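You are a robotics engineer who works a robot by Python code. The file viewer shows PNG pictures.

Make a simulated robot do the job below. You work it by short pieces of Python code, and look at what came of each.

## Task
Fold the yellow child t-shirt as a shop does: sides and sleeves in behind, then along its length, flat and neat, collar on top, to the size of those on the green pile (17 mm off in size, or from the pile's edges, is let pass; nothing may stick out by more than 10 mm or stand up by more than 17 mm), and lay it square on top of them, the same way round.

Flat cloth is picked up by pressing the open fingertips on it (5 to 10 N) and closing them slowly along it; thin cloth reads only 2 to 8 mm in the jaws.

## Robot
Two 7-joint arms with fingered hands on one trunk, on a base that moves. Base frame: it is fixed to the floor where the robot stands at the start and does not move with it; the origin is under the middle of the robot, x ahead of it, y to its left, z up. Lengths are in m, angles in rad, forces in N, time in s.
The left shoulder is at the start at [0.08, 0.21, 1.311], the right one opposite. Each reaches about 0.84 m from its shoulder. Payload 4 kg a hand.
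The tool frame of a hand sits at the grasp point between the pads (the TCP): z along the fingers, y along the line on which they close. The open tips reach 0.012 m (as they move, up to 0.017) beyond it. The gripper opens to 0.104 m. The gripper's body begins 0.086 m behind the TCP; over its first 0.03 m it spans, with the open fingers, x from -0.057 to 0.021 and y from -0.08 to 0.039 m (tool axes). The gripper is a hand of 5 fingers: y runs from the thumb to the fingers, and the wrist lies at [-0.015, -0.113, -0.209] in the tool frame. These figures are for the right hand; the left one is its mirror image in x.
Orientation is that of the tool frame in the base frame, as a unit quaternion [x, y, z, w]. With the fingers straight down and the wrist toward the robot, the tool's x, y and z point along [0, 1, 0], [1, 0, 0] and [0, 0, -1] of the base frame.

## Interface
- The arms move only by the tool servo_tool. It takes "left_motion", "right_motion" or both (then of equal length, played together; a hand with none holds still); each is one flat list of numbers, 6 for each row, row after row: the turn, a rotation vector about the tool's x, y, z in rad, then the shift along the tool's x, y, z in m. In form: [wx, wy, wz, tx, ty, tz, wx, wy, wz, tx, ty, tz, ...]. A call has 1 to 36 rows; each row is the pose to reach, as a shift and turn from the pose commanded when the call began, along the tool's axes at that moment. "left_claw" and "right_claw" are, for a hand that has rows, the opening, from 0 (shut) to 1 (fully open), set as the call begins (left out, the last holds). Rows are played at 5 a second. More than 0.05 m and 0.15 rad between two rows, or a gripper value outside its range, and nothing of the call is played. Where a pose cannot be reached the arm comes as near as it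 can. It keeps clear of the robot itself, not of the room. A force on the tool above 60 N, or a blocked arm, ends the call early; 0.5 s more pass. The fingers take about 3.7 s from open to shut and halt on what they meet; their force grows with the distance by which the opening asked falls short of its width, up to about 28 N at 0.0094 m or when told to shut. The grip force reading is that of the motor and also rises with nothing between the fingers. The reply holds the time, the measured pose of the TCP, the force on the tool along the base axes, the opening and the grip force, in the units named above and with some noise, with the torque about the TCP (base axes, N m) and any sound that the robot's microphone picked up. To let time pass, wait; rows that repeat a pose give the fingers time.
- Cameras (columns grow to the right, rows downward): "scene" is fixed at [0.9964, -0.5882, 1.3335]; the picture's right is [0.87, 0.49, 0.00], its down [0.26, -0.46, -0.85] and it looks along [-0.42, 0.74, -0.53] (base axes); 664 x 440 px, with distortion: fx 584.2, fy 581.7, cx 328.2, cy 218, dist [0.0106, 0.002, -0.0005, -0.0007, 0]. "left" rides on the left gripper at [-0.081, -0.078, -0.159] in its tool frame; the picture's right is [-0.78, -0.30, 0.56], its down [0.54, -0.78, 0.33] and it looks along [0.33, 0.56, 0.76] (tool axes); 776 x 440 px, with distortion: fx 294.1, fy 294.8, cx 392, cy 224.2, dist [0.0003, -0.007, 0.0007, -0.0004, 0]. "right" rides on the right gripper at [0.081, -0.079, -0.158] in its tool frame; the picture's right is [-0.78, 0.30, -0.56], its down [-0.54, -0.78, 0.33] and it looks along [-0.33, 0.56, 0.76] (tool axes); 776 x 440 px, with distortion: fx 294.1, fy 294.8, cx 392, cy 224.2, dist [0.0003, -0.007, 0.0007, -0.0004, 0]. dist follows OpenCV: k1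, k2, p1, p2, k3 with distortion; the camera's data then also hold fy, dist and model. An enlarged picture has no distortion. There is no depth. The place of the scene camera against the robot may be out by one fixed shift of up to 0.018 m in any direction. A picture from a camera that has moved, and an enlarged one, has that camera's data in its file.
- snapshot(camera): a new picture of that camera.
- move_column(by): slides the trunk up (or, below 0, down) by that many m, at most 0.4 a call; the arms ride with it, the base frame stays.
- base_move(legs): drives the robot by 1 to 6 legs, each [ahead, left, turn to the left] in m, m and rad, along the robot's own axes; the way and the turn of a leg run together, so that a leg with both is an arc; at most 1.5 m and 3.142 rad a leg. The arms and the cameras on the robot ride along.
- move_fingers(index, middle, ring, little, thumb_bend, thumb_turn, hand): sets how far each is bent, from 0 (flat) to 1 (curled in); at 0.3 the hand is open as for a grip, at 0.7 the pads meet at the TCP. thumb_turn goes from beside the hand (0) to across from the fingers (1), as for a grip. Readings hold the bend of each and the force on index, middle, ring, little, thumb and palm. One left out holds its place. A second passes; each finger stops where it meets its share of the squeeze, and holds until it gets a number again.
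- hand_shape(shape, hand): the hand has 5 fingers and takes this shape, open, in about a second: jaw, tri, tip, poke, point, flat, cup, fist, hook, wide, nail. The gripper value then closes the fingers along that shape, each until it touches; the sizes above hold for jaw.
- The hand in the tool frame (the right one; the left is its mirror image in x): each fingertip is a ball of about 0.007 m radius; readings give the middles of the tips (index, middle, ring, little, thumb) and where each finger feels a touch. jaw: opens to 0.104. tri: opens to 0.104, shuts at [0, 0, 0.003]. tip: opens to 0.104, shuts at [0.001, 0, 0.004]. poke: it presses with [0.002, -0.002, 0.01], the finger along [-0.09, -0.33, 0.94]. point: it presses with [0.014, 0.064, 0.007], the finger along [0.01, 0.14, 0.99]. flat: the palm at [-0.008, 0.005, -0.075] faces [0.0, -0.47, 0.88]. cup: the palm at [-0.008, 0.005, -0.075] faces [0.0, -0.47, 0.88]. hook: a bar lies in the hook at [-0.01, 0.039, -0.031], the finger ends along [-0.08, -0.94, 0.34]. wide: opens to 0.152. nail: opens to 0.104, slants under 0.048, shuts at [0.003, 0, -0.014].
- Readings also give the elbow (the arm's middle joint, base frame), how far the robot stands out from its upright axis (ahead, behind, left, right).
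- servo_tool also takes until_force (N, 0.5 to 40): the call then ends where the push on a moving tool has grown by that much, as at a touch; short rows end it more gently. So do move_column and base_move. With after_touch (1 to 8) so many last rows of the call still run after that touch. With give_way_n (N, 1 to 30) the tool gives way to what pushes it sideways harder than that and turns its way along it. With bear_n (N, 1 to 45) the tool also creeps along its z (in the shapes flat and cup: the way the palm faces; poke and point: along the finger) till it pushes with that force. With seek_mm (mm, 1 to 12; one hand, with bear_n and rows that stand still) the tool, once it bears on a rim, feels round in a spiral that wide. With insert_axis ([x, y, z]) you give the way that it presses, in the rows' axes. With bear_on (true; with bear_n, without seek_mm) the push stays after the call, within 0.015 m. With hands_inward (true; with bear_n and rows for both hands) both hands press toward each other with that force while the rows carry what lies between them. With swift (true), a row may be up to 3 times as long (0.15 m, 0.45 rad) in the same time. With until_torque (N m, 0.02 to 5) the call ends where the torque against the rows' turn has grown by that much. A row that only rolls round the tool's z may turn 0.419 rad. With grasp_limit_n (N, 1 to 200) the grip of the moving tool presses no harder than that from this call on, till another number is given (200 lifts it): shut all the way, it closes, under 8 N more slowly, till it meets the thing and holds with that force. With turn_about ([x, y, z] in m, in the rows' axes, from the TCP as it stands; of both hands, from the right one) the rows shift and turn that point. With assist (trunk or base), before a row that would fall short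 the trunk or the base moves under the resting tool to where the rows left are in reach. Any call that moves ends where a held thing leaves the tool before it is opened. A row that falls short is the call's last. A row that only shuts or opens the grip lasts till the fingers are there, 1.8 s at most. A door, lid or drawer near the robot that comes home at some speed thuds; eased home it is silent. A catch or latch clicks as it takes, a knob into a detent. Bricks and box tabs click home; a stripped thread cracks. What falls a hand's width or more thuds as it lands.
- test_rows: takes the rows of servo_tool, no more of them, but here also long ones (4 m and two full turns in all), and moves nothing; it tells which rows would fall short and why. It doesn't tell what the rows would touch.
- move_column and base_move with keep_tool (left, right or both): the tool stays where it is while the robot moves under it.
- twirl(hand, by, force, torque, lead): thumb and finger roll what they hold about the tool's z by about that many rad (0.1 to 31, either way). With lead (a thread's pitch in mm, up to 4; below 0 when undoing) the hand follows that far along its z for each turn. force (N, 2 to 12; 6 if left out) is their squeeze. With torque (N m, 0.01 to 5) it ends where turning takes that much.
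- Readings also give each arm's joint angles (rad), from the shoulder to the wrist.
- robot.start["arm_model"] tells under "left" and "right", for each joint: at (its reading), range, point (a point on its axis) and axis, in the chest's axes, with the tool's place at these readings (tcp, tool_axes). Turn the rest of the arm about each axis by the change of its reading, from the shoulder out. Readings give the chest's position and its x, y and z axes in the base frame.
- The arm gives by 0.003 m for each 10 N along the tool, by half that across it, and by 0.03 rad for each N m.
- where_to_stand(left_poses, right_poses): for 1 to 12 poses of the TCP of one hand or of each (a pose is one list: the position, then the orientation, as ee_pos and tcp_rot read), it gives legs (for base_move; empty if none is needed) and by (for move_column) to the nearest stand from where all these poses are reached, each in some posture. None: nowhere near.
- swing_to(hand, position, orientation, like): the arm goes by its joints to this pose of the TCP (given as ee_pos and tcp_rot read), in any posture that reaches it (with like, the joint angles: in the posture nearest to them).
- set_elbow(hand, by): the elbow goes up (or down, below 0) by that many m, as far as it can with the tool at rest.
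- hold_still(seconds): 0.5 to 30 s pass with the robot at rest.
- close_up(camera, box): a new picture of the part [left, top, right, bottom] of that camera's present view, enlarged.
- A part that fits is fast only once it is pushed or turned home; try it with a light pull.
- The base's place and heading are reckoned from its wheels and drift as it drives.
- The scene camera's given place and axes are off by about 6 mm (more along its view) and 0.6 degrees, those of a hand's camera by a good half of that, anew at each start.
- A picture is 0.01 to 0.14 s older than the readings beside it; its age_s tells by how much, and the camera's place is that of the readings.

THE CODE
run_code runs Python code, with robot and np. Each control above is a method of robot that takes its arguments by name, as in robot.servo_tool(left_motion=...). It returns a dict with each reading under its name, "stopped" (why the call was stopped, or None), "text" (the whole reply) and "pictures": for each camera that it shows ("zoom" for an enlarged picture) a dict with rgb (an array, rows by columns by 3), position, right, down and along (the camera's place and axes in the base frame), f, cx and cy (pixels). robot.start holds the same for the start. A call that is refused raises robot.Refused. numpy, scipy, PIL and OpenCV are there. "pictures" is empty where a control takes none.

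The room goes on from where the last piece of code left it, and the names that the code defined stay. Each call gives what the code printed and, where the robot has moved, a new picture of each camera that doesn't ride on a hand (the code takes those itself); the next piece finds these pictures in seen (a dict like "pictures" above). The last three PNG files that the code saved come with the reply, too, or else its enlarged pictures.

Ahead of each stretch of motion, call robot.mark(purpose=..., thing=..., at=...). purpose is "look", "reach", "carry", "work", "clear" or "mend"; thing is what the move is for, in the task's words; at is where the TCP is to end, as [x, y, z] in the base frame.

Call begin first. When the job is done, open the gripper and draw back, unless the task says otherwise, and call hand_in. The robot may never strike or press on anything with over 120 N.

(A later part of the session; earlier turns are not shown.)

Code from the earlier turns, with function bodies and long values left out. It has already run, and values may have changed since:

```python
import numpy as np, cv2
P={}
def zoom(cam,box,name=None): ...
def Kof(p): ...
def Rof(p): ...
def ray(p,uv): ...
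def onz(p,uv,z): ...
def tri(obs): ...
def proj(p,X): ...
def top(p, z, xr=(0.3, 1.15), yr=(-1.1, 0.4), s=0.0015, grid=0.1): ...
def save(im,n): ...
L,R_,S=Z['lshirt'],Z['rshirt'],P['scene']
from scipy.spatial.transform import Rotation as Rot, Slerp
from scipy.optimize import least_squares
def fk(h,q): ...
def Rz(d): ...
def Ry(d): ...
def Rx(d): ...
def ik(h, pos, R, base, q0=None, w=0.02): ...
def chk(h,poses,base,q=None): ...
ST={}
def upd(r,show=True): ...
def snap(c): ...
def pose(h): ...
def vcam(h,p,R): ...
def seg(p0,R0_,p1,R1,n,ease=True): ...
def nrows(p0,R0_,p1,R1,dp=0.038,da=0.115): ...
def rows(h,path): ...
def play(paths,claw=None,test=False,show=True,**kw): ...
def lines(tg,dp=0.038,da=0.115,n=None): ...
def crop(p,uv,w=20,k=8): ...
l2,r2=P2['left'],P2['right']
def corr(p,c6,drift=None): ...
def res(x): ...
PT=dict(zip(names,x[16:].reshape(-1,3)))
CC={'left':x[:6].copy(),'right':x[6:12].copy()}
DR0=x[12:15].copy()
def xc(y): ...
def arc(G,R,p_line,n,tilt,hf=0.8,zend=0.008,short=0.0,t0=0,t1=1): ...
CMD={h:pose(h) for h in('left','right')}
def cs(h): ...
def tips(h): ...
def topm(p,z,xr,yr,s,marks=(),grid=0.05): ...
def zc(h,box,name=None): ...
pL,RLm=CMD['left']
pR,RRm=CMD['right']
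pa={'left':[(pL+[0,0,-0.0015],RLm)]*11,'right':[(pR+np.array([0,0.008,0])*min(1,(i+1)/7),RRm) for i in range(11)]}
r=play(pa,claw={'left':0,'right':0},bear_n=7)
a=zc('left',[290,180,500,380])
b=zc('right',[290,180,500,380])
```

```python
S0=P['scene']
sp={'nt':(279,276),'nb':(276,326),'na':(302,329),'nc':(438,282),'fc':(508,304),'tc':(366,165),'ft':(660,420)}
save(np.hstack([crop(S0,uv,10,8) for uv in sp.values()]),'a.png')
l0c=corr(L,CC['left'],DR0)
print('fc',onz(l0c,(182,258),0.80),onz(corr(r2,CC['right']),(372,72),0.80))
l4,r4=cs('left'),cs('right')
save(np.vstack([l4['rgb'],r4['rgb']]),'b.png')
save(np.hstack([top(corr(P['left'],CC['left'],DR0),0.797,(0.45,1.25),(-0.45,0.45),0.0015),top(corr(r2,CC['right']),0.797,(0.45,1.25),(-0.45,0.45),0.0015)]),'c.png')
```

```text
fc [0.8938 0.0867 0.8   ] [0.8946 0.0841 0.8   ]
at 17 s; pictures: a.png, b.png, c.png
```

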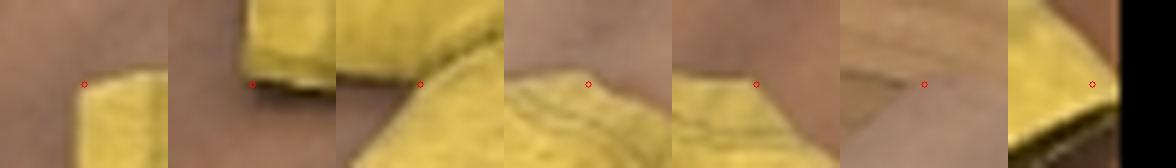

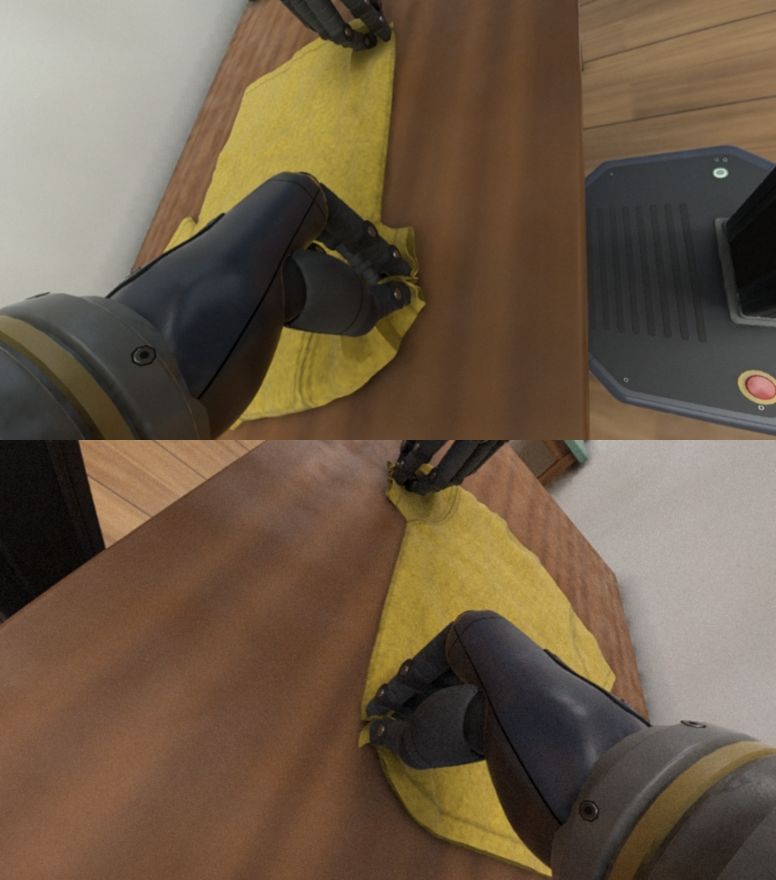

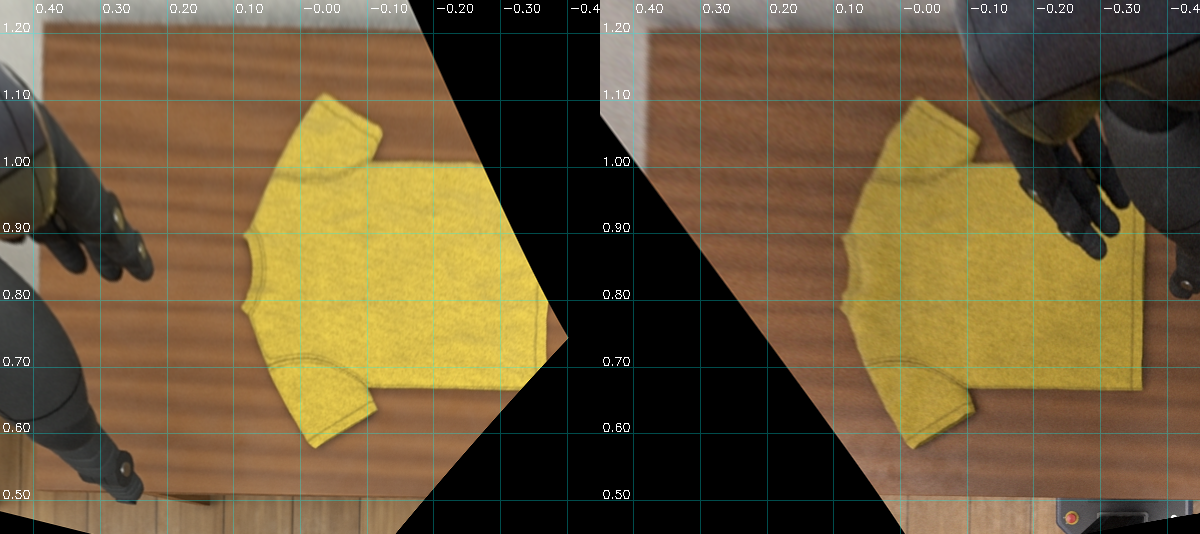

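```python
sp={'nt':((278.3,276.5),PT['nt']),'nb':((275.2,324.8),PT['nb']),'na':((302,328.5),PT['na']),'nc':((437.5,280.5),PT['nc']),'fc':((507.7,303.5),np.array([0.894,0.0855,0.80])),'ft':((664.5,421.5),PT['ft']),'tc':((365.5,164.5),np.array([0.513,0.388,0.798]))}
def rs(c):
    q=corr(S0,c); o=[]
    for k,(uv,X) in sp.items(): o+=list((proj(q,X)[0]-uv)/(1.5 if k not in('tc','ft') else 3))
    return np.r_[o,c[:3]/0.01,c[3:]/0.012]
s=least_squares(rs,np.zeros(6)); print(s.x,s.fun); CC['scene']=s.x
s4=cs('scene')
ol=np.array([PT[k] for k in['nh','na','nb','nt','nc']]+[[0.894,0.0855,0.8]]+[PT[k] for k in['ft','fb','fa','fh']])
XR,YR=(0.55,1.15),(-0.42,0.14)
save(np.hstack([topm(p,0.802,XR,YR,0.001,ol) for p in(s4,r4)]),'a.png')
save(topm(l4,0.802,XR,YR,0.001,ol),'b.png')
```

```text
[ 0.0024 -0.0057  0.0002 -0.0051  0.0005 -0.0053] [ 0.2106 -0.1953 -0.1147 -0.0085  0.2662  0.1953 -0.684  -0.2602  0.2455
  0.1422  0.1906  0.2598 -0.4561 -0.2064  0.2404 -0.5717  0.0155 -0.4225
  0.0388 -0.4419]
at 17 s; pictures: a.png, b.png
```

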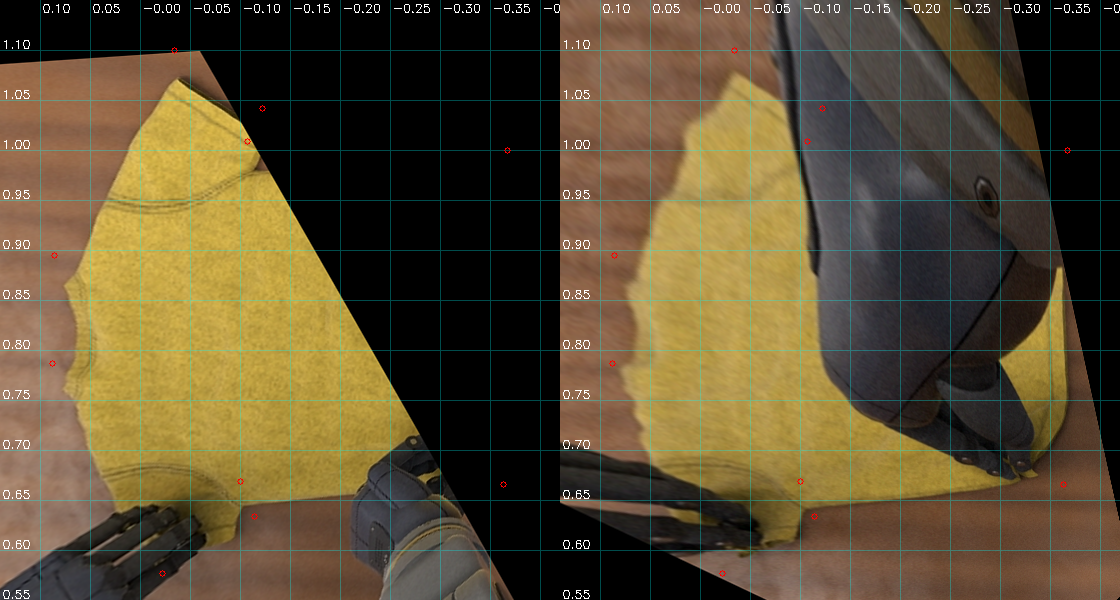

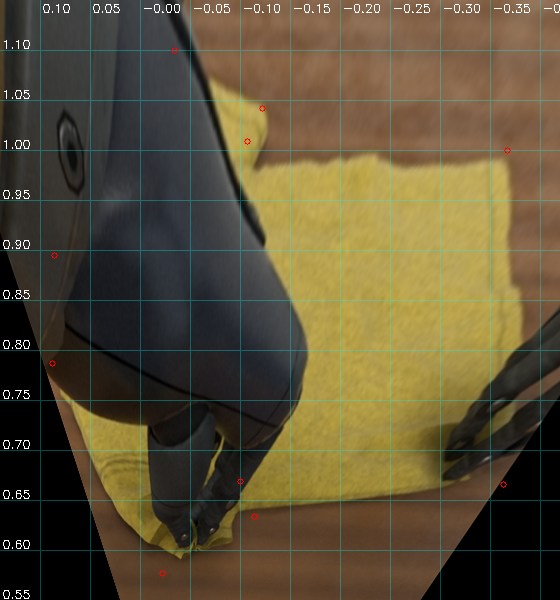

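```python
def xc(y): return 0.8135-0.022*(y+0.05)
ax=np.array([-0.022,1,0]);ax/=np.linalg.norm(ax); nx=np.array([ax[1],-ax[0],0])
G1L,R1L=CMD['left'];G1R,R1R=CMD['right']
def swing(G,R,dx,hh,zend,tilt,ts,dy=0):
    out=[]
    for t in ts:
        a=np.pi*t;u=(1-np.cos(a))/2
        out.append((G+nx*dx*u+ax*dy*t+np.array([0,0,hh*np.sin(a)+zend*u]),Rot.from_rotvec(ax*np.radians(tilt)*t).as_matrix()@R))
    return out
ts=np.linspace(0,0.75,13)[1:]
pa={'left':swing(G1L,R1L,0.195,0.078,0.02,30,ts),'right':swing(G1R,R1R,0.072,0.028,0.02,30,ts,-0.004)}
robot.mark(purpose='work',thing='fold the near side and sleeve of the yellow t-shirt in',at=list(swing(G1L,R1L,0.195,0.078,0.02,30,[1])[0][0]))
r=play(pa)
def look(z=0.803,XR=(0.6,1.12),YR=(-0.42,0.12),s=0.001,marks=()):
    V={c:cs(c) for c in('scene','left','right')}
    save(np.vstack([V['left']['rgb'],V['right']['rgb']]),'a.png')
    save(np.hstack([topm(V[c],z,XR,YR,s,marks) for c in V]),'b.png')
    return V
V=look()
```

```text
t 20.9 stopped: None
  left [0.7181, -0.0494, 0.9007] F [-1.6, -1.4, 1.2] open 0.0 grip 27.9 elbow [0.507, 0.229, 1.005] ff [0.0, 0.0, 0.0, 0.0, 0.1, 0.0]
  right [0.7268, -0.3161, 0.8508] F [-1.2, 2.9, -0.6] open 0.0 grip 28.2 elbow [0.538, -0.556, 0.961] ff [0.1, 0.1, 0.1, 0.1, 0.0, 0.0]
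   left off target [-0.0638 -0.0009  0.0141] 0.117
   right off target [-0.017  -0.0003  0.0004] 0.098
at 21 s; pictures: scene, a.png, b.png
```

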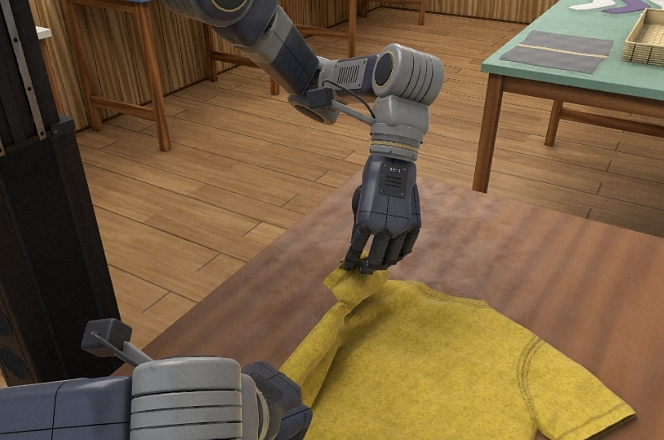

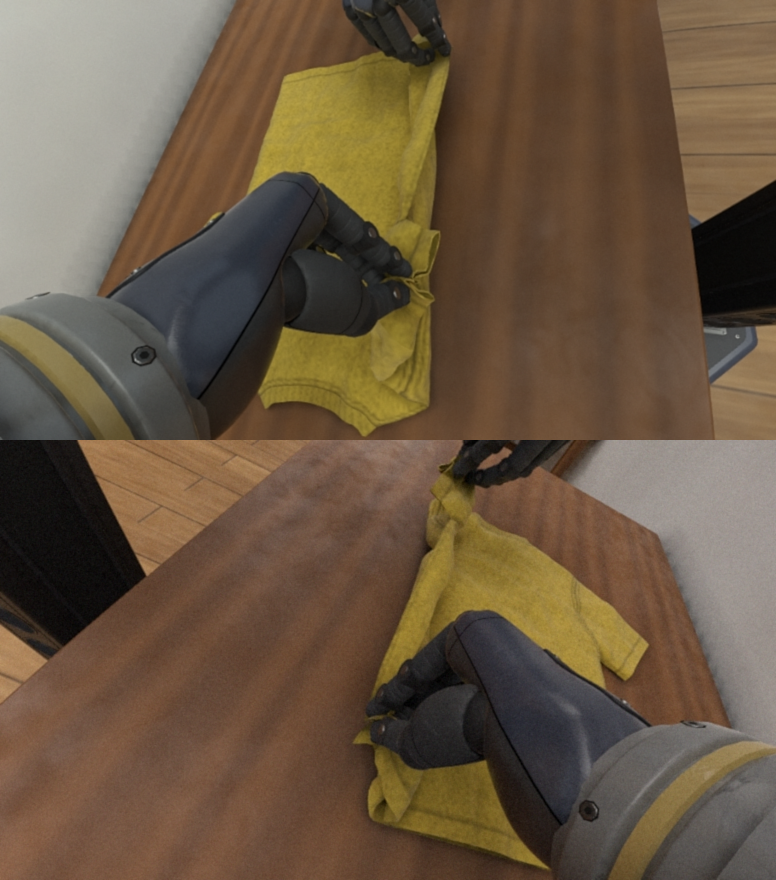

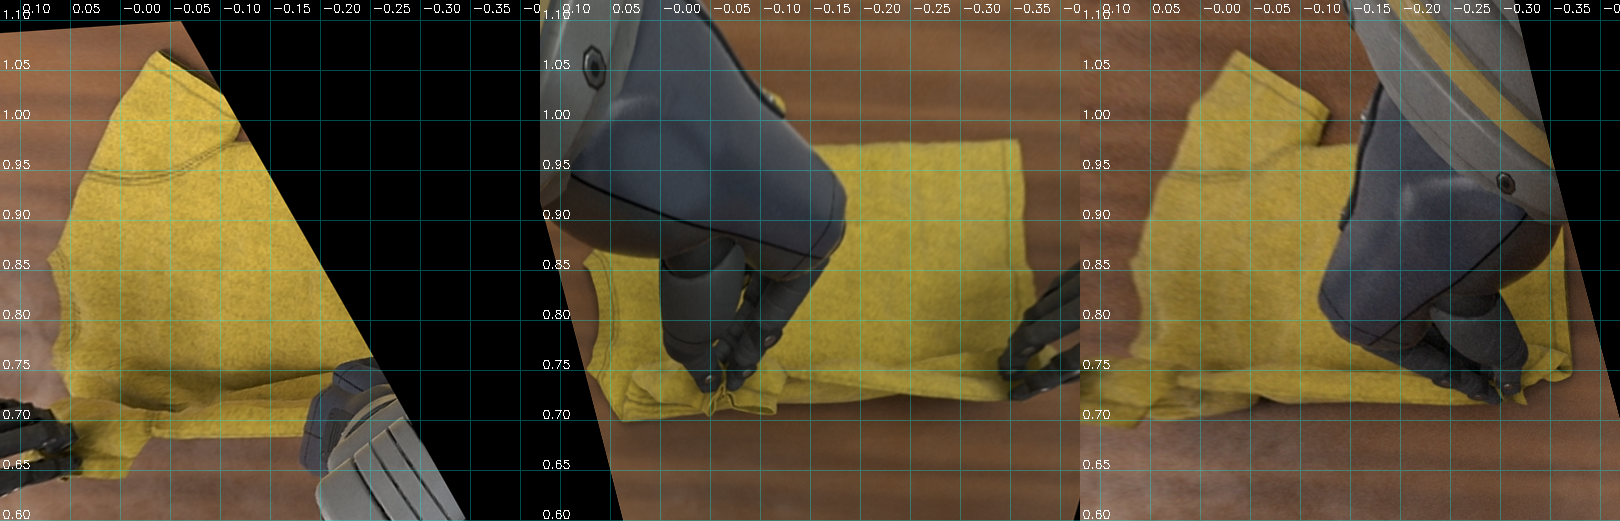

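```python
print(r['text'])
print([np.round(p,3).tolist() for p,_ in pa['left']])
print([np.round(p,3).tolist() for p,_ in pa['right']])
```

```text
time: 20.9
left_ee_pos: [0.7181, -0.0494, 0.9007]
left_tcp_rot: [0.953, 0.271, -0.133, -0.033]
left_force: [-1.6, -1.4, 1.2]
left_torque: [-0.11, -0.35, 0.1]
left_opening: 0.0
left_grip_force: 27.9
left_shape: jaw
left_bend: [0.68, 0.71, 0.72, 0.72, 0.7, 1.0]
left_finger forces: [0.0, 0.0, 0.0, 0.0, 0.1, 0.0]
left_fingertips: [[-0.0068, 0.0046, 0.0051], [0.0121, 0.0027, 0.0043], [0.028, -0.0009, 0.0008], [0.0428, 0.0028, -0.0119], [0.0002, -0.0088, 0.0031]]
left_joint angles: [-1.857, -0.819, 1.609, 2.023, 1.267, -1.497, -0.283]
left_elbow: [0.507, 0.229, 1.005]
left hand out of reach, approached as far as the arm can: row 9 (row 9: joint 1 at its end (1 is at the shoulder); short by 0.013 m and 0.017 rad)
right_ee_pos: [0.7268, -0.3161, 0.8508]
right_tcp_rot: [0.018, 0.989, -0.004, -0.146]
right_force: [-1.2, 2.9, -0.6]
right_torque: [-0.15, -0.12, 0.0]
right_opening: 0.0
right_grip_force: 28.2
right_shape: jaw
right_bend: [0.69, 0.7, 0.72, 0.72, 0.7, 1.0]
right_finger forces: [0.1, 0.1, 0.1, 0.1, 0.0, 0.0]
right_fingertips: [[0.0071, 0.0042, 0.005], [-0.0118, 0.0057, 0.0039], [-0.0273, -0.0011, 0.0013], [-0.0428, 0.0023, -0.0128], [-0.0022, -0.0065, 0.003]]
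right_joint angles: [0.988, 0.606, -1.3, 1.679, 1.292, -1.707, -0.885]
right_elbow: [0.538, -0.556, 0.961]
left joints allow a turn about the tool's z of: [0.0, -0.524]
right joints allow a turn about the tool's z of: [1.92, -2.443]
trunk travel left (down, up): [-0.586, 0.254]
robot x, y, heading: [0.3807, -0.1927, -0.001]
stands out: [0.47, 0.27, 0.5, 0.43]
chest position: [0.3854, -0.1963, 1.211]
chest axes: [[1.0, -0.0019, -0.0018], [0.0019, 1.0, -0.0001], [0.0018, 0.0001, 1.0]]
[[0.617, -0.052, 0.83], [0.623, -0.052, 0.845], [0.632, -0.052, 0.859], [0.644, -0.052, 0.872], [0.659, -0.051, 0.884], [0.676, -0.051, 0.893], [0.694, -0.05, 0.899], [0.713, -0.05, 0.902], [0.732, -0.05, 0.903], [0.75, -0.049, 0.9], [0.767, -0.049, 0.895], [0.782, -0.049, 0.887]]
[[0.683, -0.314, 0.819], [0.685, -0.315, 0.825], [0.688, -0.315, 0.831], [0.693, -0.315, 0.836], [0.698, -0.315, 0.841], [0.705, -0.315, 0.846], [0.711, -0.315, 0.849], [0.718, -0.315, 0.852], [0.725, -0.316, 0.853], [0.732, -0.316, 0.853], [0.738, -0.316, 0.852], [0.744, -0.316, 0.85]]
at 21 s; pictures: none, as the robot has not moved
```

```python
ts=np.linspace(0.5,1,9)[1:]
pa={'left':swing(G1L,R1L,0.195,0.078,0.02,30,ts),'right':swing(G1R,R1R,0.072,0.028,0.02,30,ts,-0.004)}
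r=play(pa,test=True)
qL=np.array(ST['left_joint angles']);qR=np.array(ST['right_joint angles'])
for base in [(0.381,-0.196,0,1.211),(0.43,-0.196,0,1.211),(0.47,-0.196,0,1.211),(0.47,-0.24,0,1.211)]:
    print(base); chk('left',[CMD['left']]+pa['left'][1::3],base,qL); chk('right',pa['right'][-1:],base,qR)
```

```text
left hand would fall short: row 1, 2, 3, 4, 5, 6, 7, 8 (row 1: joint 1 at its end (1 is at the shoulder); short by 0.013 m and 0.017 rad; another posture of the arm reaches the last pose; with assist the robot looks for a place from which the rows are in reach)
left fingertips at the last pose, as now bent (base frame): [[0.805, -0.055, 0.832], [0.82, -0.044, 0.825], [0.831, -0.032, 0.823], [0.85, -0.027, 0.826], [0.806, -0.04, 0.834]]
right fingertips at the last pose, as now bent (base frame): [[0.746, -0.313, 0.832], [0.763, -0.313, 0.824], [0.778, -0.318, 0.819], [0.798, -0.316, 0.822], [0.754, -0.324, 0.83]]
(0.381, -0.196, 0, 1.211)
left [ 0.718 -0.049  0.901] err 0.001 0.008 q [-1.86 -0.87  1.57  2.01  1.3  -1.44 -0.28] elbow [0.5  0.24 1.02]
left [ 0.75  -0.049  0.9  ] err 0.015 0.088 q [-1.86 -0.91  1.57  1.92  1.38 -1.35 -0.34] elbow [0.51 0.25 1.03]
left [ 0.794 -0.048  0.876] err 0.034 0.203 q [-1.86 -0.86  1.57  1.78  1.4  -1.3  -0.44] elbow [0.5  0.24 1.02]
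left [ 0.81  -0.048  0.834] err 0.045 0.265 q [-1.86 -0.75  1.57  1.66  1.34 -1.3  -0.51] elbow [0.5  0.22 0.99]
right [ 0.754 -0.317  0.834] err 0.000 0.000 q [ 0.79  0.99 -1.58  1.29  1.8  -1.48 -0.92] elbow [ 0.62 -0.6   1.05]
(0.43, -0.196, 0, 1.211)
left [ 0.718 -0.049  0.901] err 0.000 0.000 q [-1.65 -0.7   1.49  2.17  1.18 -1.59 -0.3 ] elbow [0.5  0.21 0.98]
left [ 0.75  -0.049  0.9  ] err 0.000 0.000 q [-1.85 -0.79  1.61  2.02  1.28 -1.55 -0.27] elbow [0.55 0.23 1.  ]
left [ 0.794 -0.048  0.876] err 0.017 0.101 q [-1.86 -0.82  1.57  1.85  1.35 -1.42 -0.37] elbow [0.55 0.23 1.01]
left [ 0.81  -0.048  0.834] err 0.026 0.156 q [-1.86 -0.71  1.57  1.71  1.29 -1.43 -0.46] elbow [0.54 0.21 0.98]
right [ 0.754 -0.317  0.834] err 0.000 0.000 q [ 0.95  0.96 -1.69  1.5   1.75 -1.43 -0.84] elbow [ 0.63 -0.62  1.04]
(0.47, -0.196, 0, 1.211)
left [ 0.718 -0.049  0.901] err 0.000 0.000 q [-1.41 -0.66  1.31  2.3   1.13 -1.62 -0.33] elbow [0.5  0.2  0.98]
left [ 0.75  -0.049  0.9  ] err 0.000 0.000 q [-1.67 -0.71  1.5   2.16  1.21 -1.61 -0.28] elbow [0.55 0.21 0.98]
left [ 0.794 -0.048  0.876] err 0.003 0.020 q [-1.86 -0.77  1.57  1.91  1.3  -1.53 -0.31] elbow [0.59 0.22 1.  ]
left [ 0.81  -0.048  0.834] err 0.011 0.068 q [-1.86 -0.67  1.57  1.75  1.24 -1.54 -0.42] elbow [0.58 0.2  0.98]
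right [ 0.754 -0.317  0.834] err 0.000 0.000 q [ 1.08  0.95 -1.8   1.65  1.72 -1.39 -0.8 ] elbow [ 0.65 -0.63  1.04]
(0.47, -0.24, 0, 1.211)
left [ 0.718 -0.049  0.901] err 0.000 0.000 q [-1.3  -0.75  1.37  2.25  1.27 -1.63 -0.49] elbow [0.47 0.16 0.99]
left [ 0.75  -0.049  0.9  ] err 0.000 0.000 q [-1.54 -0.77  1.52  2.12  1.32 -1.63 -0.42] elbow [0.52 0.18 1.  ]
left [ 0.794 -0.048  0.876] err 0.000 0.000 q [-1.79 -0.82  1.6   1.86  1.36 -1.59 -0.42] elbow [0.58 0.19 1.01]
left [ 0.81  -0.048  0.834] err 0.004 0.023 q [-1.86 -0.8   1.57  1.67  1.36 -1.54 -0.49] elbow [0.59 0.18 1.  ]
right [ 0.754 -0.317  0.834] err 0.000 0.000 q [ 0.96  0.88 -1.75  1.65  1.65 -1.36 -0.69] elbow [ 0.67 -0.65  1.02]
at 21 s; pictures: scene
```

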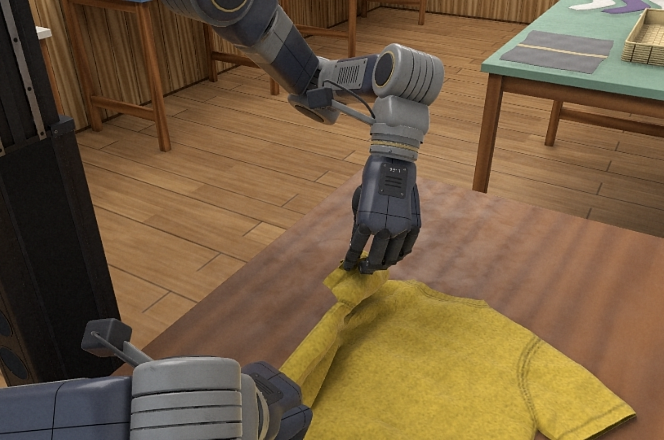

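```python
a=zc('right',[310,40,520,200]);b=zc('right',[310,220,520,400]);c=zc('left',[340,10,500,130]);d=zc('left',[310,200,500,439])
save(np.vstack([np.hstack([a['rgb'],b['rgb']]),np.hstack([c['rgb'],d['rgb']])]),'a.png')
zoom('scene',[250,230,450,439],'b.png')
```

```text
at 21 s; pictures: a.png, b.png
```

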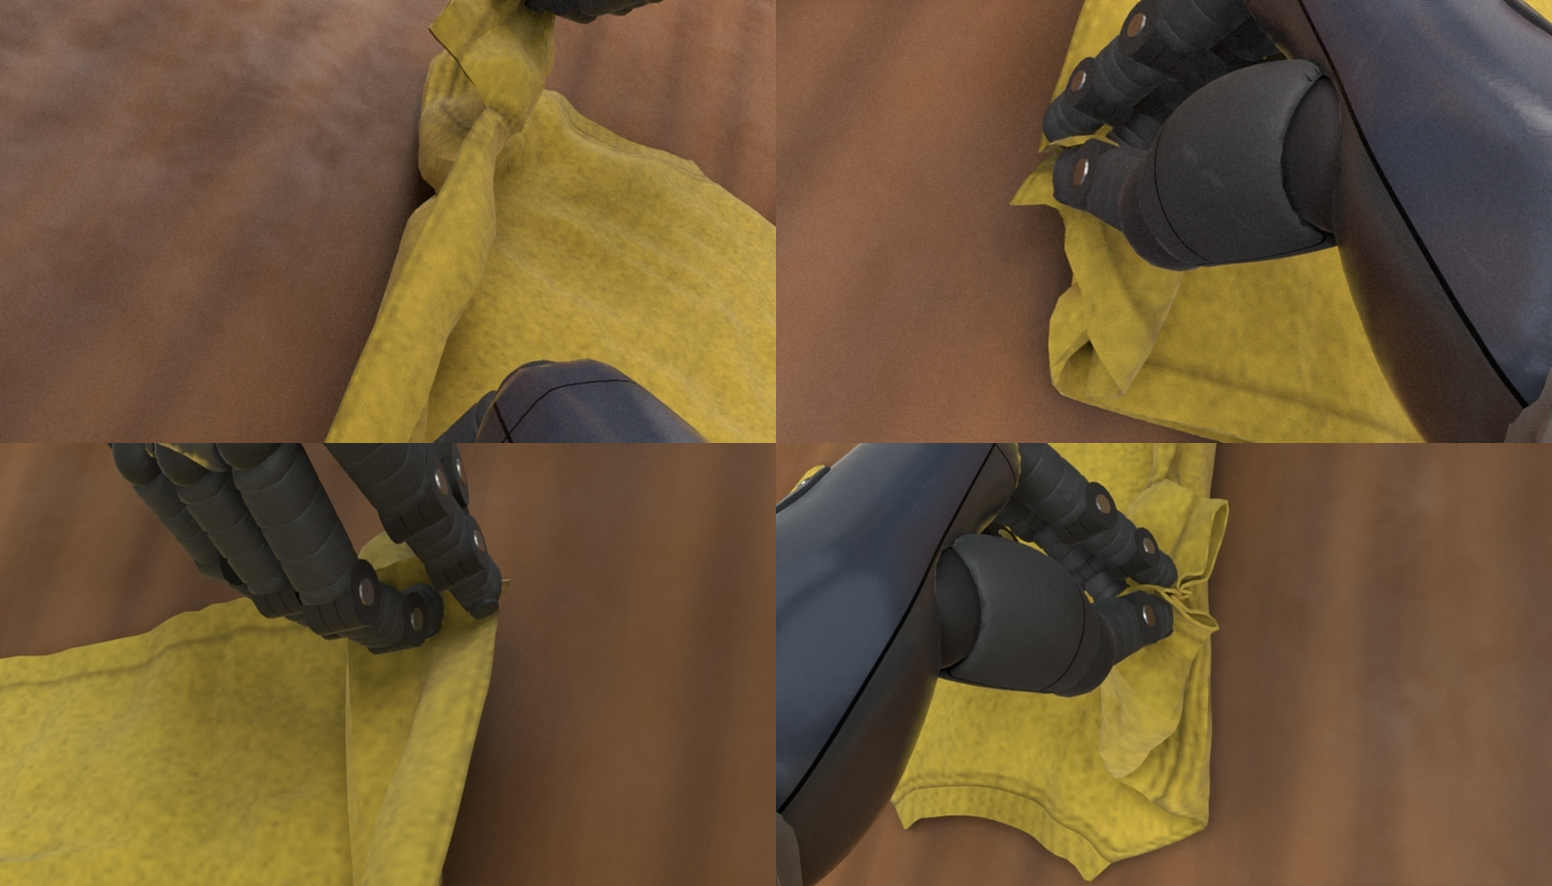

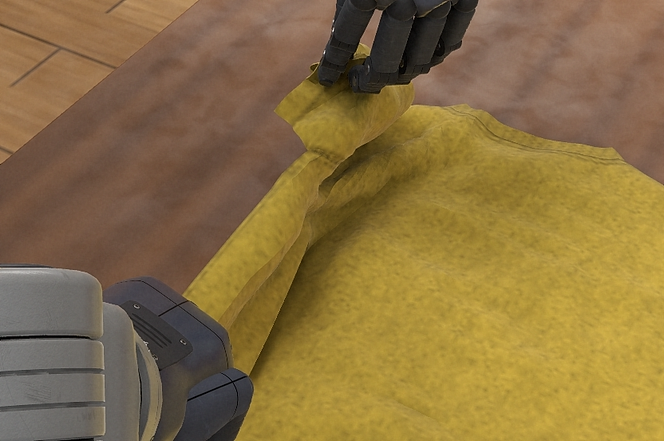

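```python
def jac(h,q):
    p,R,_=fk(h,q);J=np.zeros((6,7))
    for i in range(7):
        d=np.array(q,float);d[i]+=1e-5;p2,R2,_=fk(h,d)
        J[:3,i]=(p2-p)/1e-5;J[3:,i]=Rot.from_matrix(R2@R.T).as_rotvec()/1e-5
    return J
def selfmotion(h,q,sign,steps=80,ds=0.08):
    q=np.array(q,float);p0,Rr,_=fk(h,q);prev=None;out=[]
    for k in range(steps):
        J=jac(h,q);n=np.linalg.svd(J)[2][-1]
        if prev is None: n=n*np.sign(n[0])*sign
        elif n@prev<0:n=-n
        prev=n;q=q+n*ds
        for _ in range(2):
            p,R,pts=fk(h,q);q=q+np.linalg.pinv(jac(h,q))@np.r_[p0-p,Rot.from_matrix(Rr@R.T).as_rotvec()]
        out.append((q.copy(),pts[3]))
    return out
for q,e in selfmotion('left',qL,1)[::6]: print(np.round(q,2),np.round(e+[0.383,-0.196,1.211],2))
endL=swing(G1L,R1L,0.195,0.078,0.025,38,[1])[0];endR=swing(G1R,R1R,0.08,0.028,0.025,38,[1])[0]
for base in [(0.47,-0.26,0,1.211),(0.49,-0.24,0,1.211),(0.47,-0.22,-10,1.211),(0.45,-0.22,-15,1.211)]:
    print(base); chk('left',[CMD['left'],endL],base,qL); chk('right',[CMD['right'],endR],base,qR)
```

```text
[-1.86 -0.87  1.58  2.02  1.3  -1.45 -0.27] [0.51 0.24 1.02]
[-1.88 -1.16  1.41  2.02  1.47 -1.16 -0.21] [0.53 0.28 1.09]
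[-1.96 -1.44  1.24  2.02  1.65 -0.87 -0.21] [0.55 0.3  1.18]
[-2.06 -1.69  1.07  2.02  1.87 -0.61 -0.28] [0.58 0.28 1.26]
[-2.18 -1.87  0.92  2.02  2.17 -0.42 -0.47] [0.61 0.26 1.31]
[-2.28 -1.97  0.8   2.02  2.5  -0.32 -0.74] [0.62 0.23 1.34]
[-2.35 -2.04  0.71  2.02  2.85 -0.27 -1.03] [0.63 0.21 1.36]
[-2.43 -2.09  0.62  2.02  3.2  -0.26 -1.34] [0.64 0.19 1.37]
[-2.51 -2.13  0.53  2.02  3.54 -0.28 -1.65] [0.65 0.17 1.39]
[-2.62 -2.18  0.4   2.02  3.88 -0.34 -1.93] [0.66 0.14 1.4 ]
[-2.79 -2.22  0.21  2.02  4.19 -0.45 -2.17] [0.67 0.1  1.41]
[-3.02 -2.24 -0.05  2.02  4.43 -0.62 -2.31] [0.68 0.04 1.41]
[-3.28 -2.2  -0.34  2.02  4.61 -0.83 -2.37] [ 0.69 -0.02  1.4 ]
[-3.53 -2.09 -0.62  2.02  4.76 -1.06 -2.38] [ 0.69 -0.09  1.37]
(0.47, -0.26, 0, 1.211)
left [ 0.718 -0.049  0.901] err 0.000 0.000 q [-1.26 -0.78  1.4   2.22  1.32 -1.64 -0.55] elbow [0.46 0.15 1.  ]
left [ 0.81  -0.048  0.839] err 0.011 0.066 q [-1.86 -0.86  1.57  1.59  1.48 -1.59 -0.5 ] elbow [0.59 0.17 1.02]
right [ 0.727 -0.316  0.851] err 0.000 0.000 q [ 1.08  0.9  -1.88  1.97  1.41 -1.19 -0.55] elbow [ 0.64 -0.69  1.03]
right [ 0.762 -0.312  0.838] err 0.000 0.000 q [ 0.78  0.89 -1.68  1.5   1.76 -1.4  -0.65] elbow [ 0.7  -0.65  1.02]
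(0.49, -0.24, 0, 1.211)
left [ 0.718 -0.049  0.901] err 0.000 0.000 q [-1.17 -0.76  1.28  2.31  1.26 -1.63 -0.52] elbow [0.47 0.16 1.  ]
left [ 0.81  -0.048  0.839] err 0.007 0.038 q [-1.86 -0.79  1.57  1.65  1.41 -1.63 -0.44] elbow [0.61 0.18 1.  ]
right [ 0.727 -0.316  0.851] err 0.000 0.000 q [ 1.18  0.98 -1.99  2.04  1.45 -1.12 -0.58] elbow [ 0.65 -0.69  1.05]
right [ 0.762 -0.312  0.838] err 0.000 0.000 q [ 0.9   0.9  -1.76  1.58  1.77 -1.39 -0.66] elbow [ 0.7  -0.65  1.03]
(0.47, -0.22, -10, 1.211)
left [ 0.718 -0.049  0.901] err 0.000 0.000 q [-0.91 -0.78  1.2   2.36  1.25 -1.62 -0.53] elbow [0.47 0.16 1.  ]
left [ 0.81  -0.048  0.839] err 0.000 0.000 q [-1.7  -0.8   1.54  1.67  1.42 -1.64 -0.41] elbow [0.63 0.19 1.  ]
right [ 0.727 -0.316  0.851] err 0.000 0.000 q [ 0.92  0.91 -1.78  1.85  1.51 -1.28 -0.7 ] elbow [ 0.6  -0.66  1.03]
right [ 0.762 -0.312  0.838] err 0.000 0.000 q [ 0.58  0.95 -1.63  1.35  1.84 -1.46 -0.77] elbow [ 0.67 -0.62  1.04]
(0.45, -0.22, -15, 1.211)
left [ 0.718 -0.049  0.901] err 0.000 0.000 q [-0.83 -0.79  1.24  2.33  1.28 -1.63 -0.56] elbow [0.46 0.15 1.  ]
left [ 0.81  -0.048  0.839] err 0.000 0.000 q [-1.6  -0.82  1.55  1.64  1.43 -1.64 -0.44] elbow [0.62 0.18 1.01]
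right [ 0.727 -0.316  0.851] err 0.000 0.000 q [ 0.7   0.92 -1.66  1.71  1.56 -1.31 -0.74] elbow [ 0.59 -0.65  1.03]
right [ 0.762 -0.312  0.838] err 0.000 0.000 q [ 0.36  0.98 -1.54  1.17  1.88 -1.51 -0.83] elbow [ 0.66 -0.6   1.05]
at 21 s; pictures: none, as the robot has not moved
```

```python
for q,e in selfmotion('left',qL,-1,steps=110)[::5]: print(np.round(q,2),np.round(e+[0.383,-0.196,1.211],2))
```

```text
[-1.86 -0.77  1.64  2.02  1.24 -1.54 -0.3 ] [0.5  0.22 1.  ]
[-1.92 -0.55  1.83  2.02  1.09 -1.75 -0.39] [0.49 0.16 0.95]
[-2.07 -0.39  2.07  2.02  0.96 -1.9  -0.48] [0.49 0.11 0.93]
[-2.28 -0.29  2.35  2.02  0.85 -1.99 -0.56] [0.5  0.08 0.92]
[-2.53 -0.24  2.64  2.02  0.77 -2.05 -0.62] [0.5  0.05 0.92]
[-2.79 -0.22  2.93  2.02  0.71 -2.09 -0.67] [0.5  0.03 0.91]
[-3.05 -0.21  3.22  2.02  0.65 -2.13 -0.73] [0.5  0.02 0.91]
[-3.31 -0.23  3.51  2.02  0.58 -2.16 -0.78] [ 0.51 -0.    0.91]
[-3.56 -0.26  3.79  2.02  0.5  -2.2  -0.85] [ 0.51 -0.02  0.92]
[-3.78 -0.33  4.07  2.02  0.37 -2.24 -0.96] [ 0.52 -0.05  0.92]
[-3.95 -0.44  4.31  2.02  0.19 -2.27 -1.12] [ 0.53 -0.09  0.94]
[-4.05 -0.59  4.49  2.02 -0.04 -2.29 -1.32] [ 0.54 -0.13  0.96]
[-4.09 -0.75  4.63  2.02 -0.28 -2.26 -1.54] [ 0.56 -0.16  0.99]
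[-4.1  -0.94  4.75  2.02 -0.53 -2.19 -1.75] [ 0.58 -0.19  1.03]
[-4.08 -1.14  4.87  2.02 -0.76 -2.06 -1.95] [ 0.61 -0.22  1.09]
[-4.03 -1.36  4.99  2.02 -0.96 -1.89 -2.1 ] [ 0.63 -0.23  1.15]
[-3.95 -1.58  5.13  2.02 -1.13 -1.69 -2.22] [ 0.65 -0.21  1.22]
[-3.83 -1.79  5.29  2.02 -1.28 -1.47 -2.31] [ 0.67 -0.18  1.29]
[-3.69 -1.97  5.48  2.02 -1.42 -1.25 -2.36] [ 0.68 -0.14  1.34]
[-3.5  -2.1   5.69  2.02 -1.54 -1.04 -2.38] [ 0.69 -0.08  1.38]
[-3.3  -2.19  5.93  2.02 -1.67 -0.84 -2.37] [ 0.69 -0.03  1.4 ]
[-3.08 -2.23  6.17  2.02 -1.81 -0.67 -2.33] [0.68 0.03 1.41]
at 21 s; pictures: none, as the robot has not moved
```

```python
robot.mark(purpose='work',thing='fold the near side and sleeve of the yellow t-shirt in',at=[0.81,-0.048,0.838])
r=upd(robot.base_move(legs=[[0.09,-0.02,-0.175]],keep_tool='both'))
print(ST['robot x, y, heading'],ST['left_joint angles'],ST['chest position'])
print([l for l in r['text'].split('\n') if 'short' in l or 'keep' in l])
CMD={h:pose(h) for h in('left','right')}
ts=np.linspace(0.5,1,9)[1:]
pa={'left':swing(G1L,R1L,0.195,0.078,0.025,38,ts),'right':swing(G1R,R1R,0.085,0.028,0.025,38,ts,-0.004)}
r=play(pa,test=True)
V=look()
```

```text
t 23.9 stopped: None
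  left [0.719, -0.05, 0.9007] F [-1.1, -1.0, 0.7] open 0.0 grip 27.9 elbow [0.467, 0.175, 1.031] ff [0.0, 0.0, 0.0, 0.1, 0.2, 0.0]
  right [0.727, -0.3166, 0.8512] F [1.7, 0.2, 0.0] open 0.0 grip 28.2 elbow [0.556, -0.574, 0.942] ff [0.0, 0.1, 0.1, 0.0, 0.0, 0.1]
[0.4748, -0.2259, -0.178] [-0.942, -0.904, 1.199, 2.353, 1.325, -1.506, -0.534] [0.4734, -0.2251, 1.2109]
[]
every row is in reach
left fingertips at the last pose, as now bent (base frame): [[0.805, -0.056, 0.838], [0.818, -0.045, 0.829], [0.829, -0.033, 0.825], [0.848, -0.028, 0.825], [0.805, -0.041, 0.84]]
right fingertips at the last pose, as now bent (base frame): [[0.759, -0.313, 0.839], [0.775, -0.313, 0.828], [0.789, -0.318, 0.82], [0.809, -0.317, 0.821], [0.767, -0.324, 0.835]]
at 24 s; pictures: scene, a.png, b.png
```

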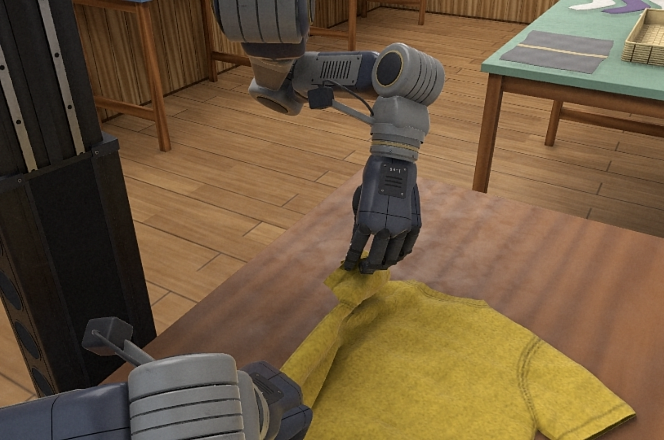

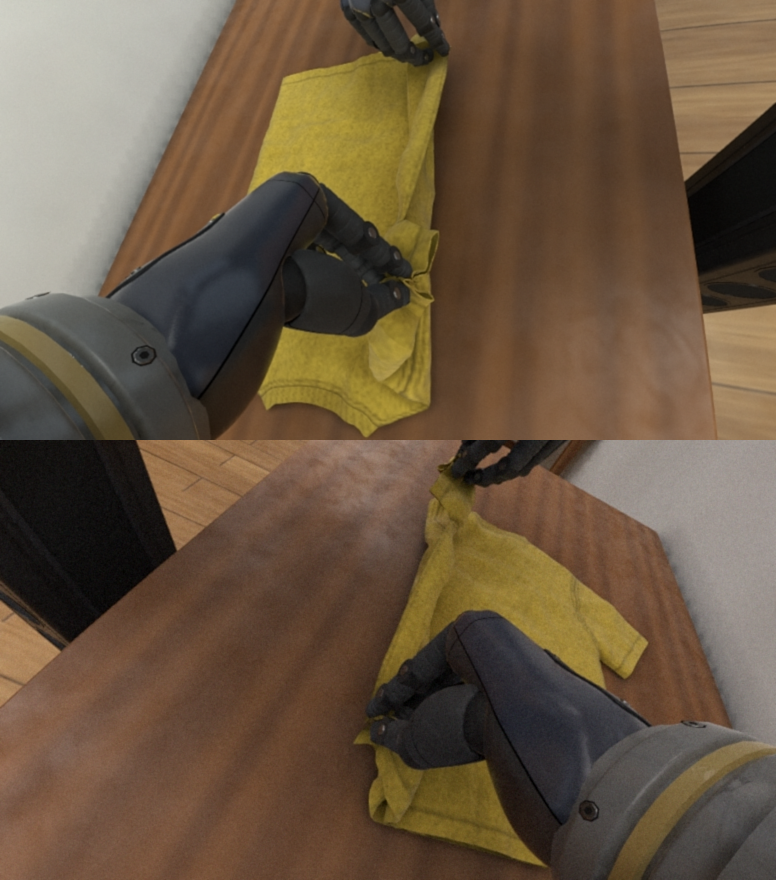

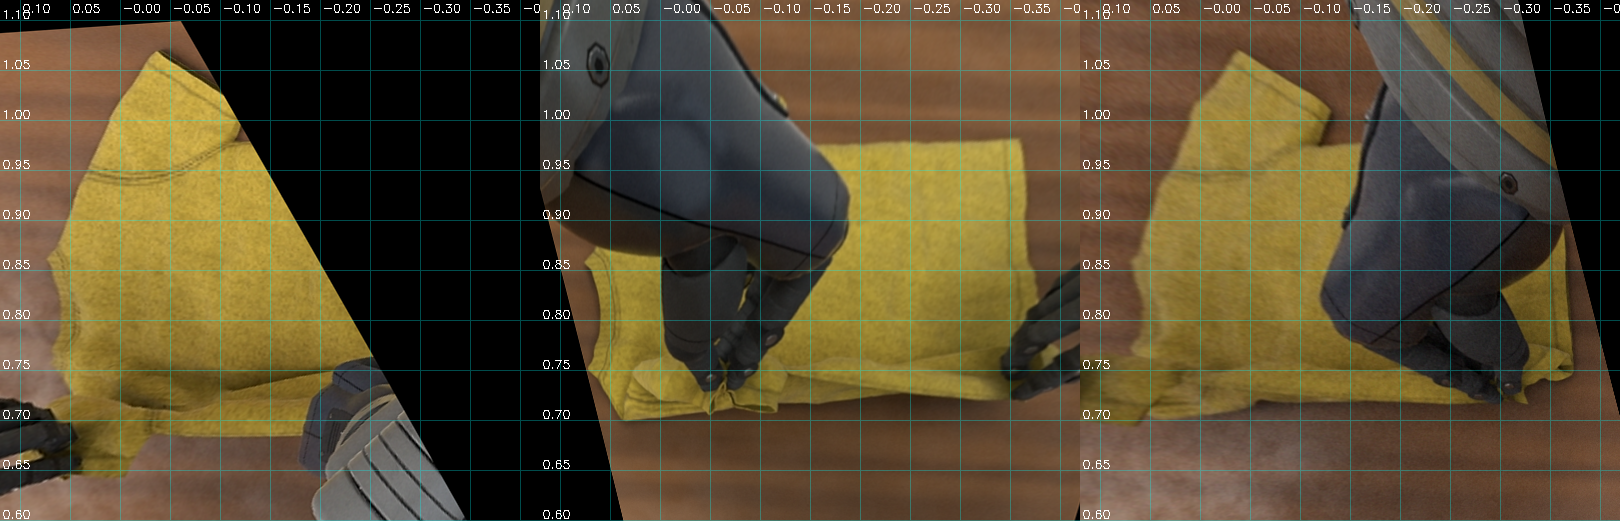

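```python
pa={'left':swing(G1L,R1L,0.185,0.078,0.025,38,ts),'right':swing(G1R,R1R,0.072,0.028,0.022,38,ts,-0.004)}
# start the right hand's share from where it stands
pa['right']=seg(*CMD['right'],*pa['right'][-1],8)
def warn(r): print([l for l in r['text'].split('\n') if 'reach' in l or 'short' in l or 'left the' in l or 'slip' in l or 'sound' in l])
r=play(pa);warn(r)
V=look()
```

```text
t 26.9 stopped: None
  left [0.801, -0.049, 0.8398] F [-2.9, -1.6, -0.3] open 0.0 grip 28.1 elbow [0.62, 0.187, 1.009] ff [0.0, 0.0, 0.0, 0.1, 0.0, 0.0]
  right [0.7548, -0.3176, 0.8354] F [0.5, 2.3, -0.1] open 0.0 grip 28.1 elbow [0.629, -0.575, 0.965] ff [0.0, 0.0, 0.1, 0.0, 0.0, 0.0]
   left off target [ 0.0005 -0.0009  0.0004] 0.002
   right off target [ 0.0004 -0.001  -0.0001] 0.004
[]
at 27 s; pictures: scene, a.png, b.png
```

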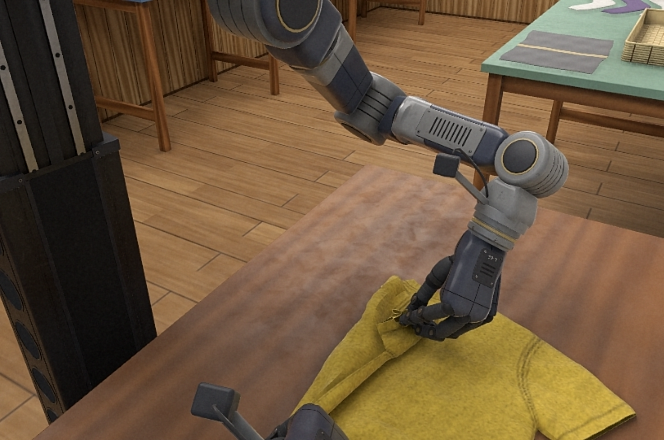

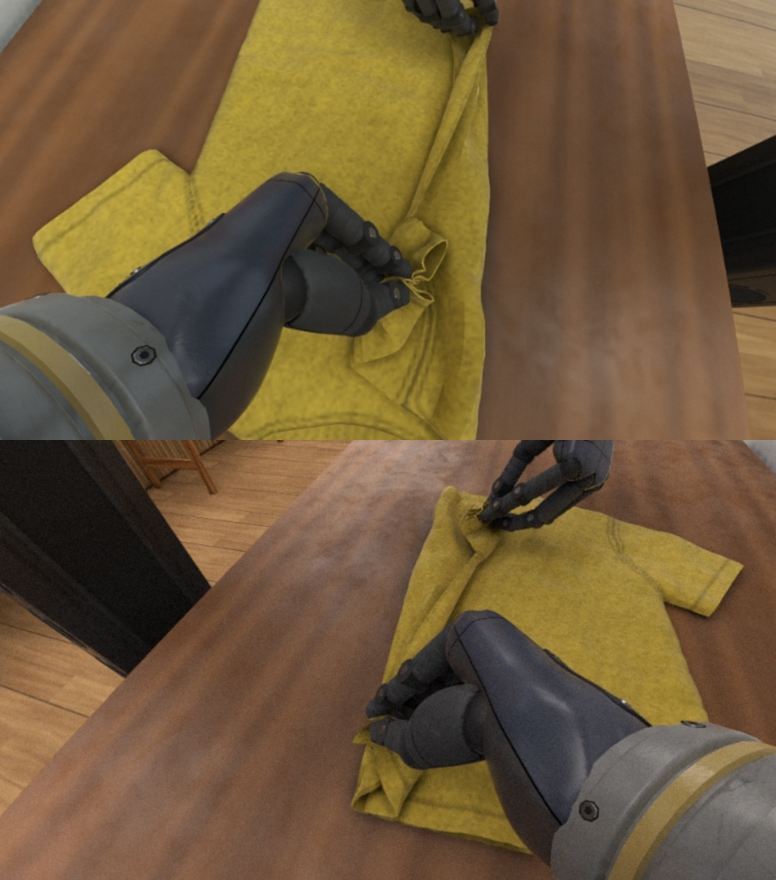

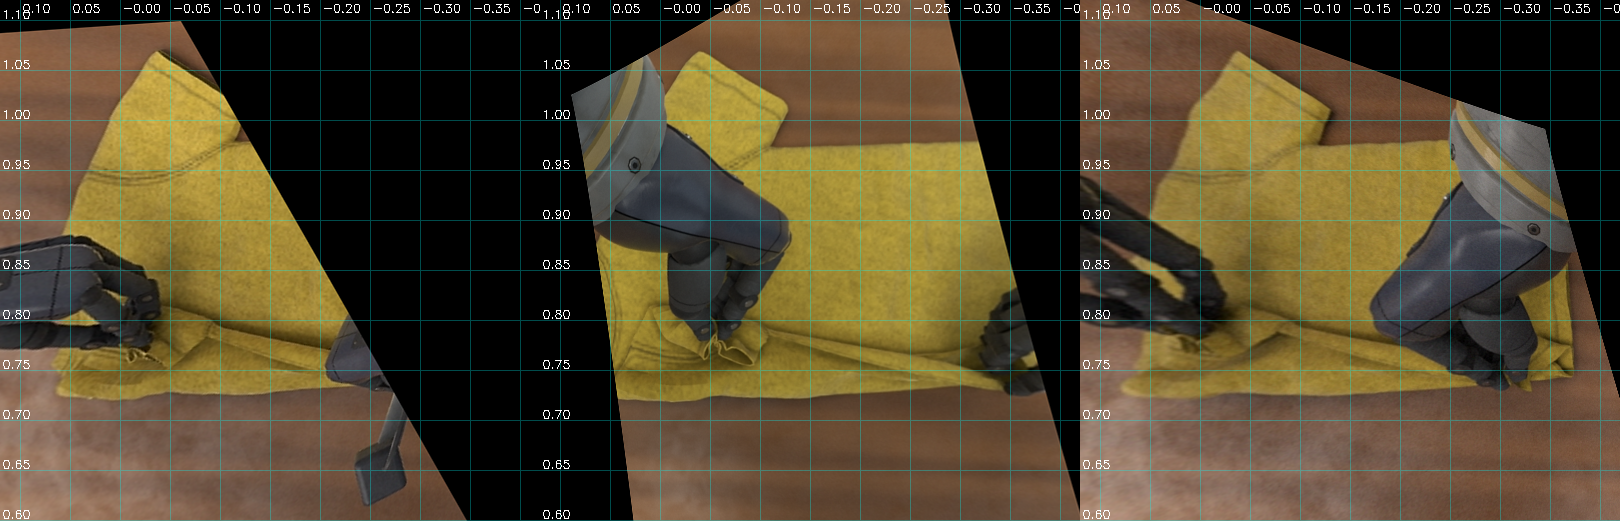

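```python
robot.mark(purpose='clear',thing='near side of the yellow t-shirt',at=[0.83,-0.049,0.92])
pa={}
for h,d in(('left',[0.012,0,0.07]),('right',[0.025,0,0.07])):
    p,R=CMD[h]; Rn=Rot.from_rotvec(-ax*np.radians(15)).as_matrix()@R
    pa[h]=[(p,R)]*3+seg(p,R,p+d,Rn,5)
r=play(pa,claw={'left':0.42,'right':0.42});warn(r)
V=look()
```

```text
t 29.8 stopped: None
  left [0.813, -0.0484, 0.91] F [-1.9, 1.0, -1.8] open 0.0437 grip 0.1 elbow [0.604, 0.202, 1.024] ff [0.0, 0.0, 0.1, 0.0, 0.1, 0.0]
  right [0.7795, -0.3176, 0.9052] F [-0.2, 0.6, -2.6] open 0.0429 grip 0.0 elbow [0.642, -0.593, 0.982] ff [0.0, 0.1, 0.0, 0.0, 0.0, 0.0]
   left off target [-0.      0.0006  0.0002] 0.007
   right off target [-0.0003  0.     -0.0002] 0.001
[]
at 30 s; pictures: scene, a.png, b.png
```

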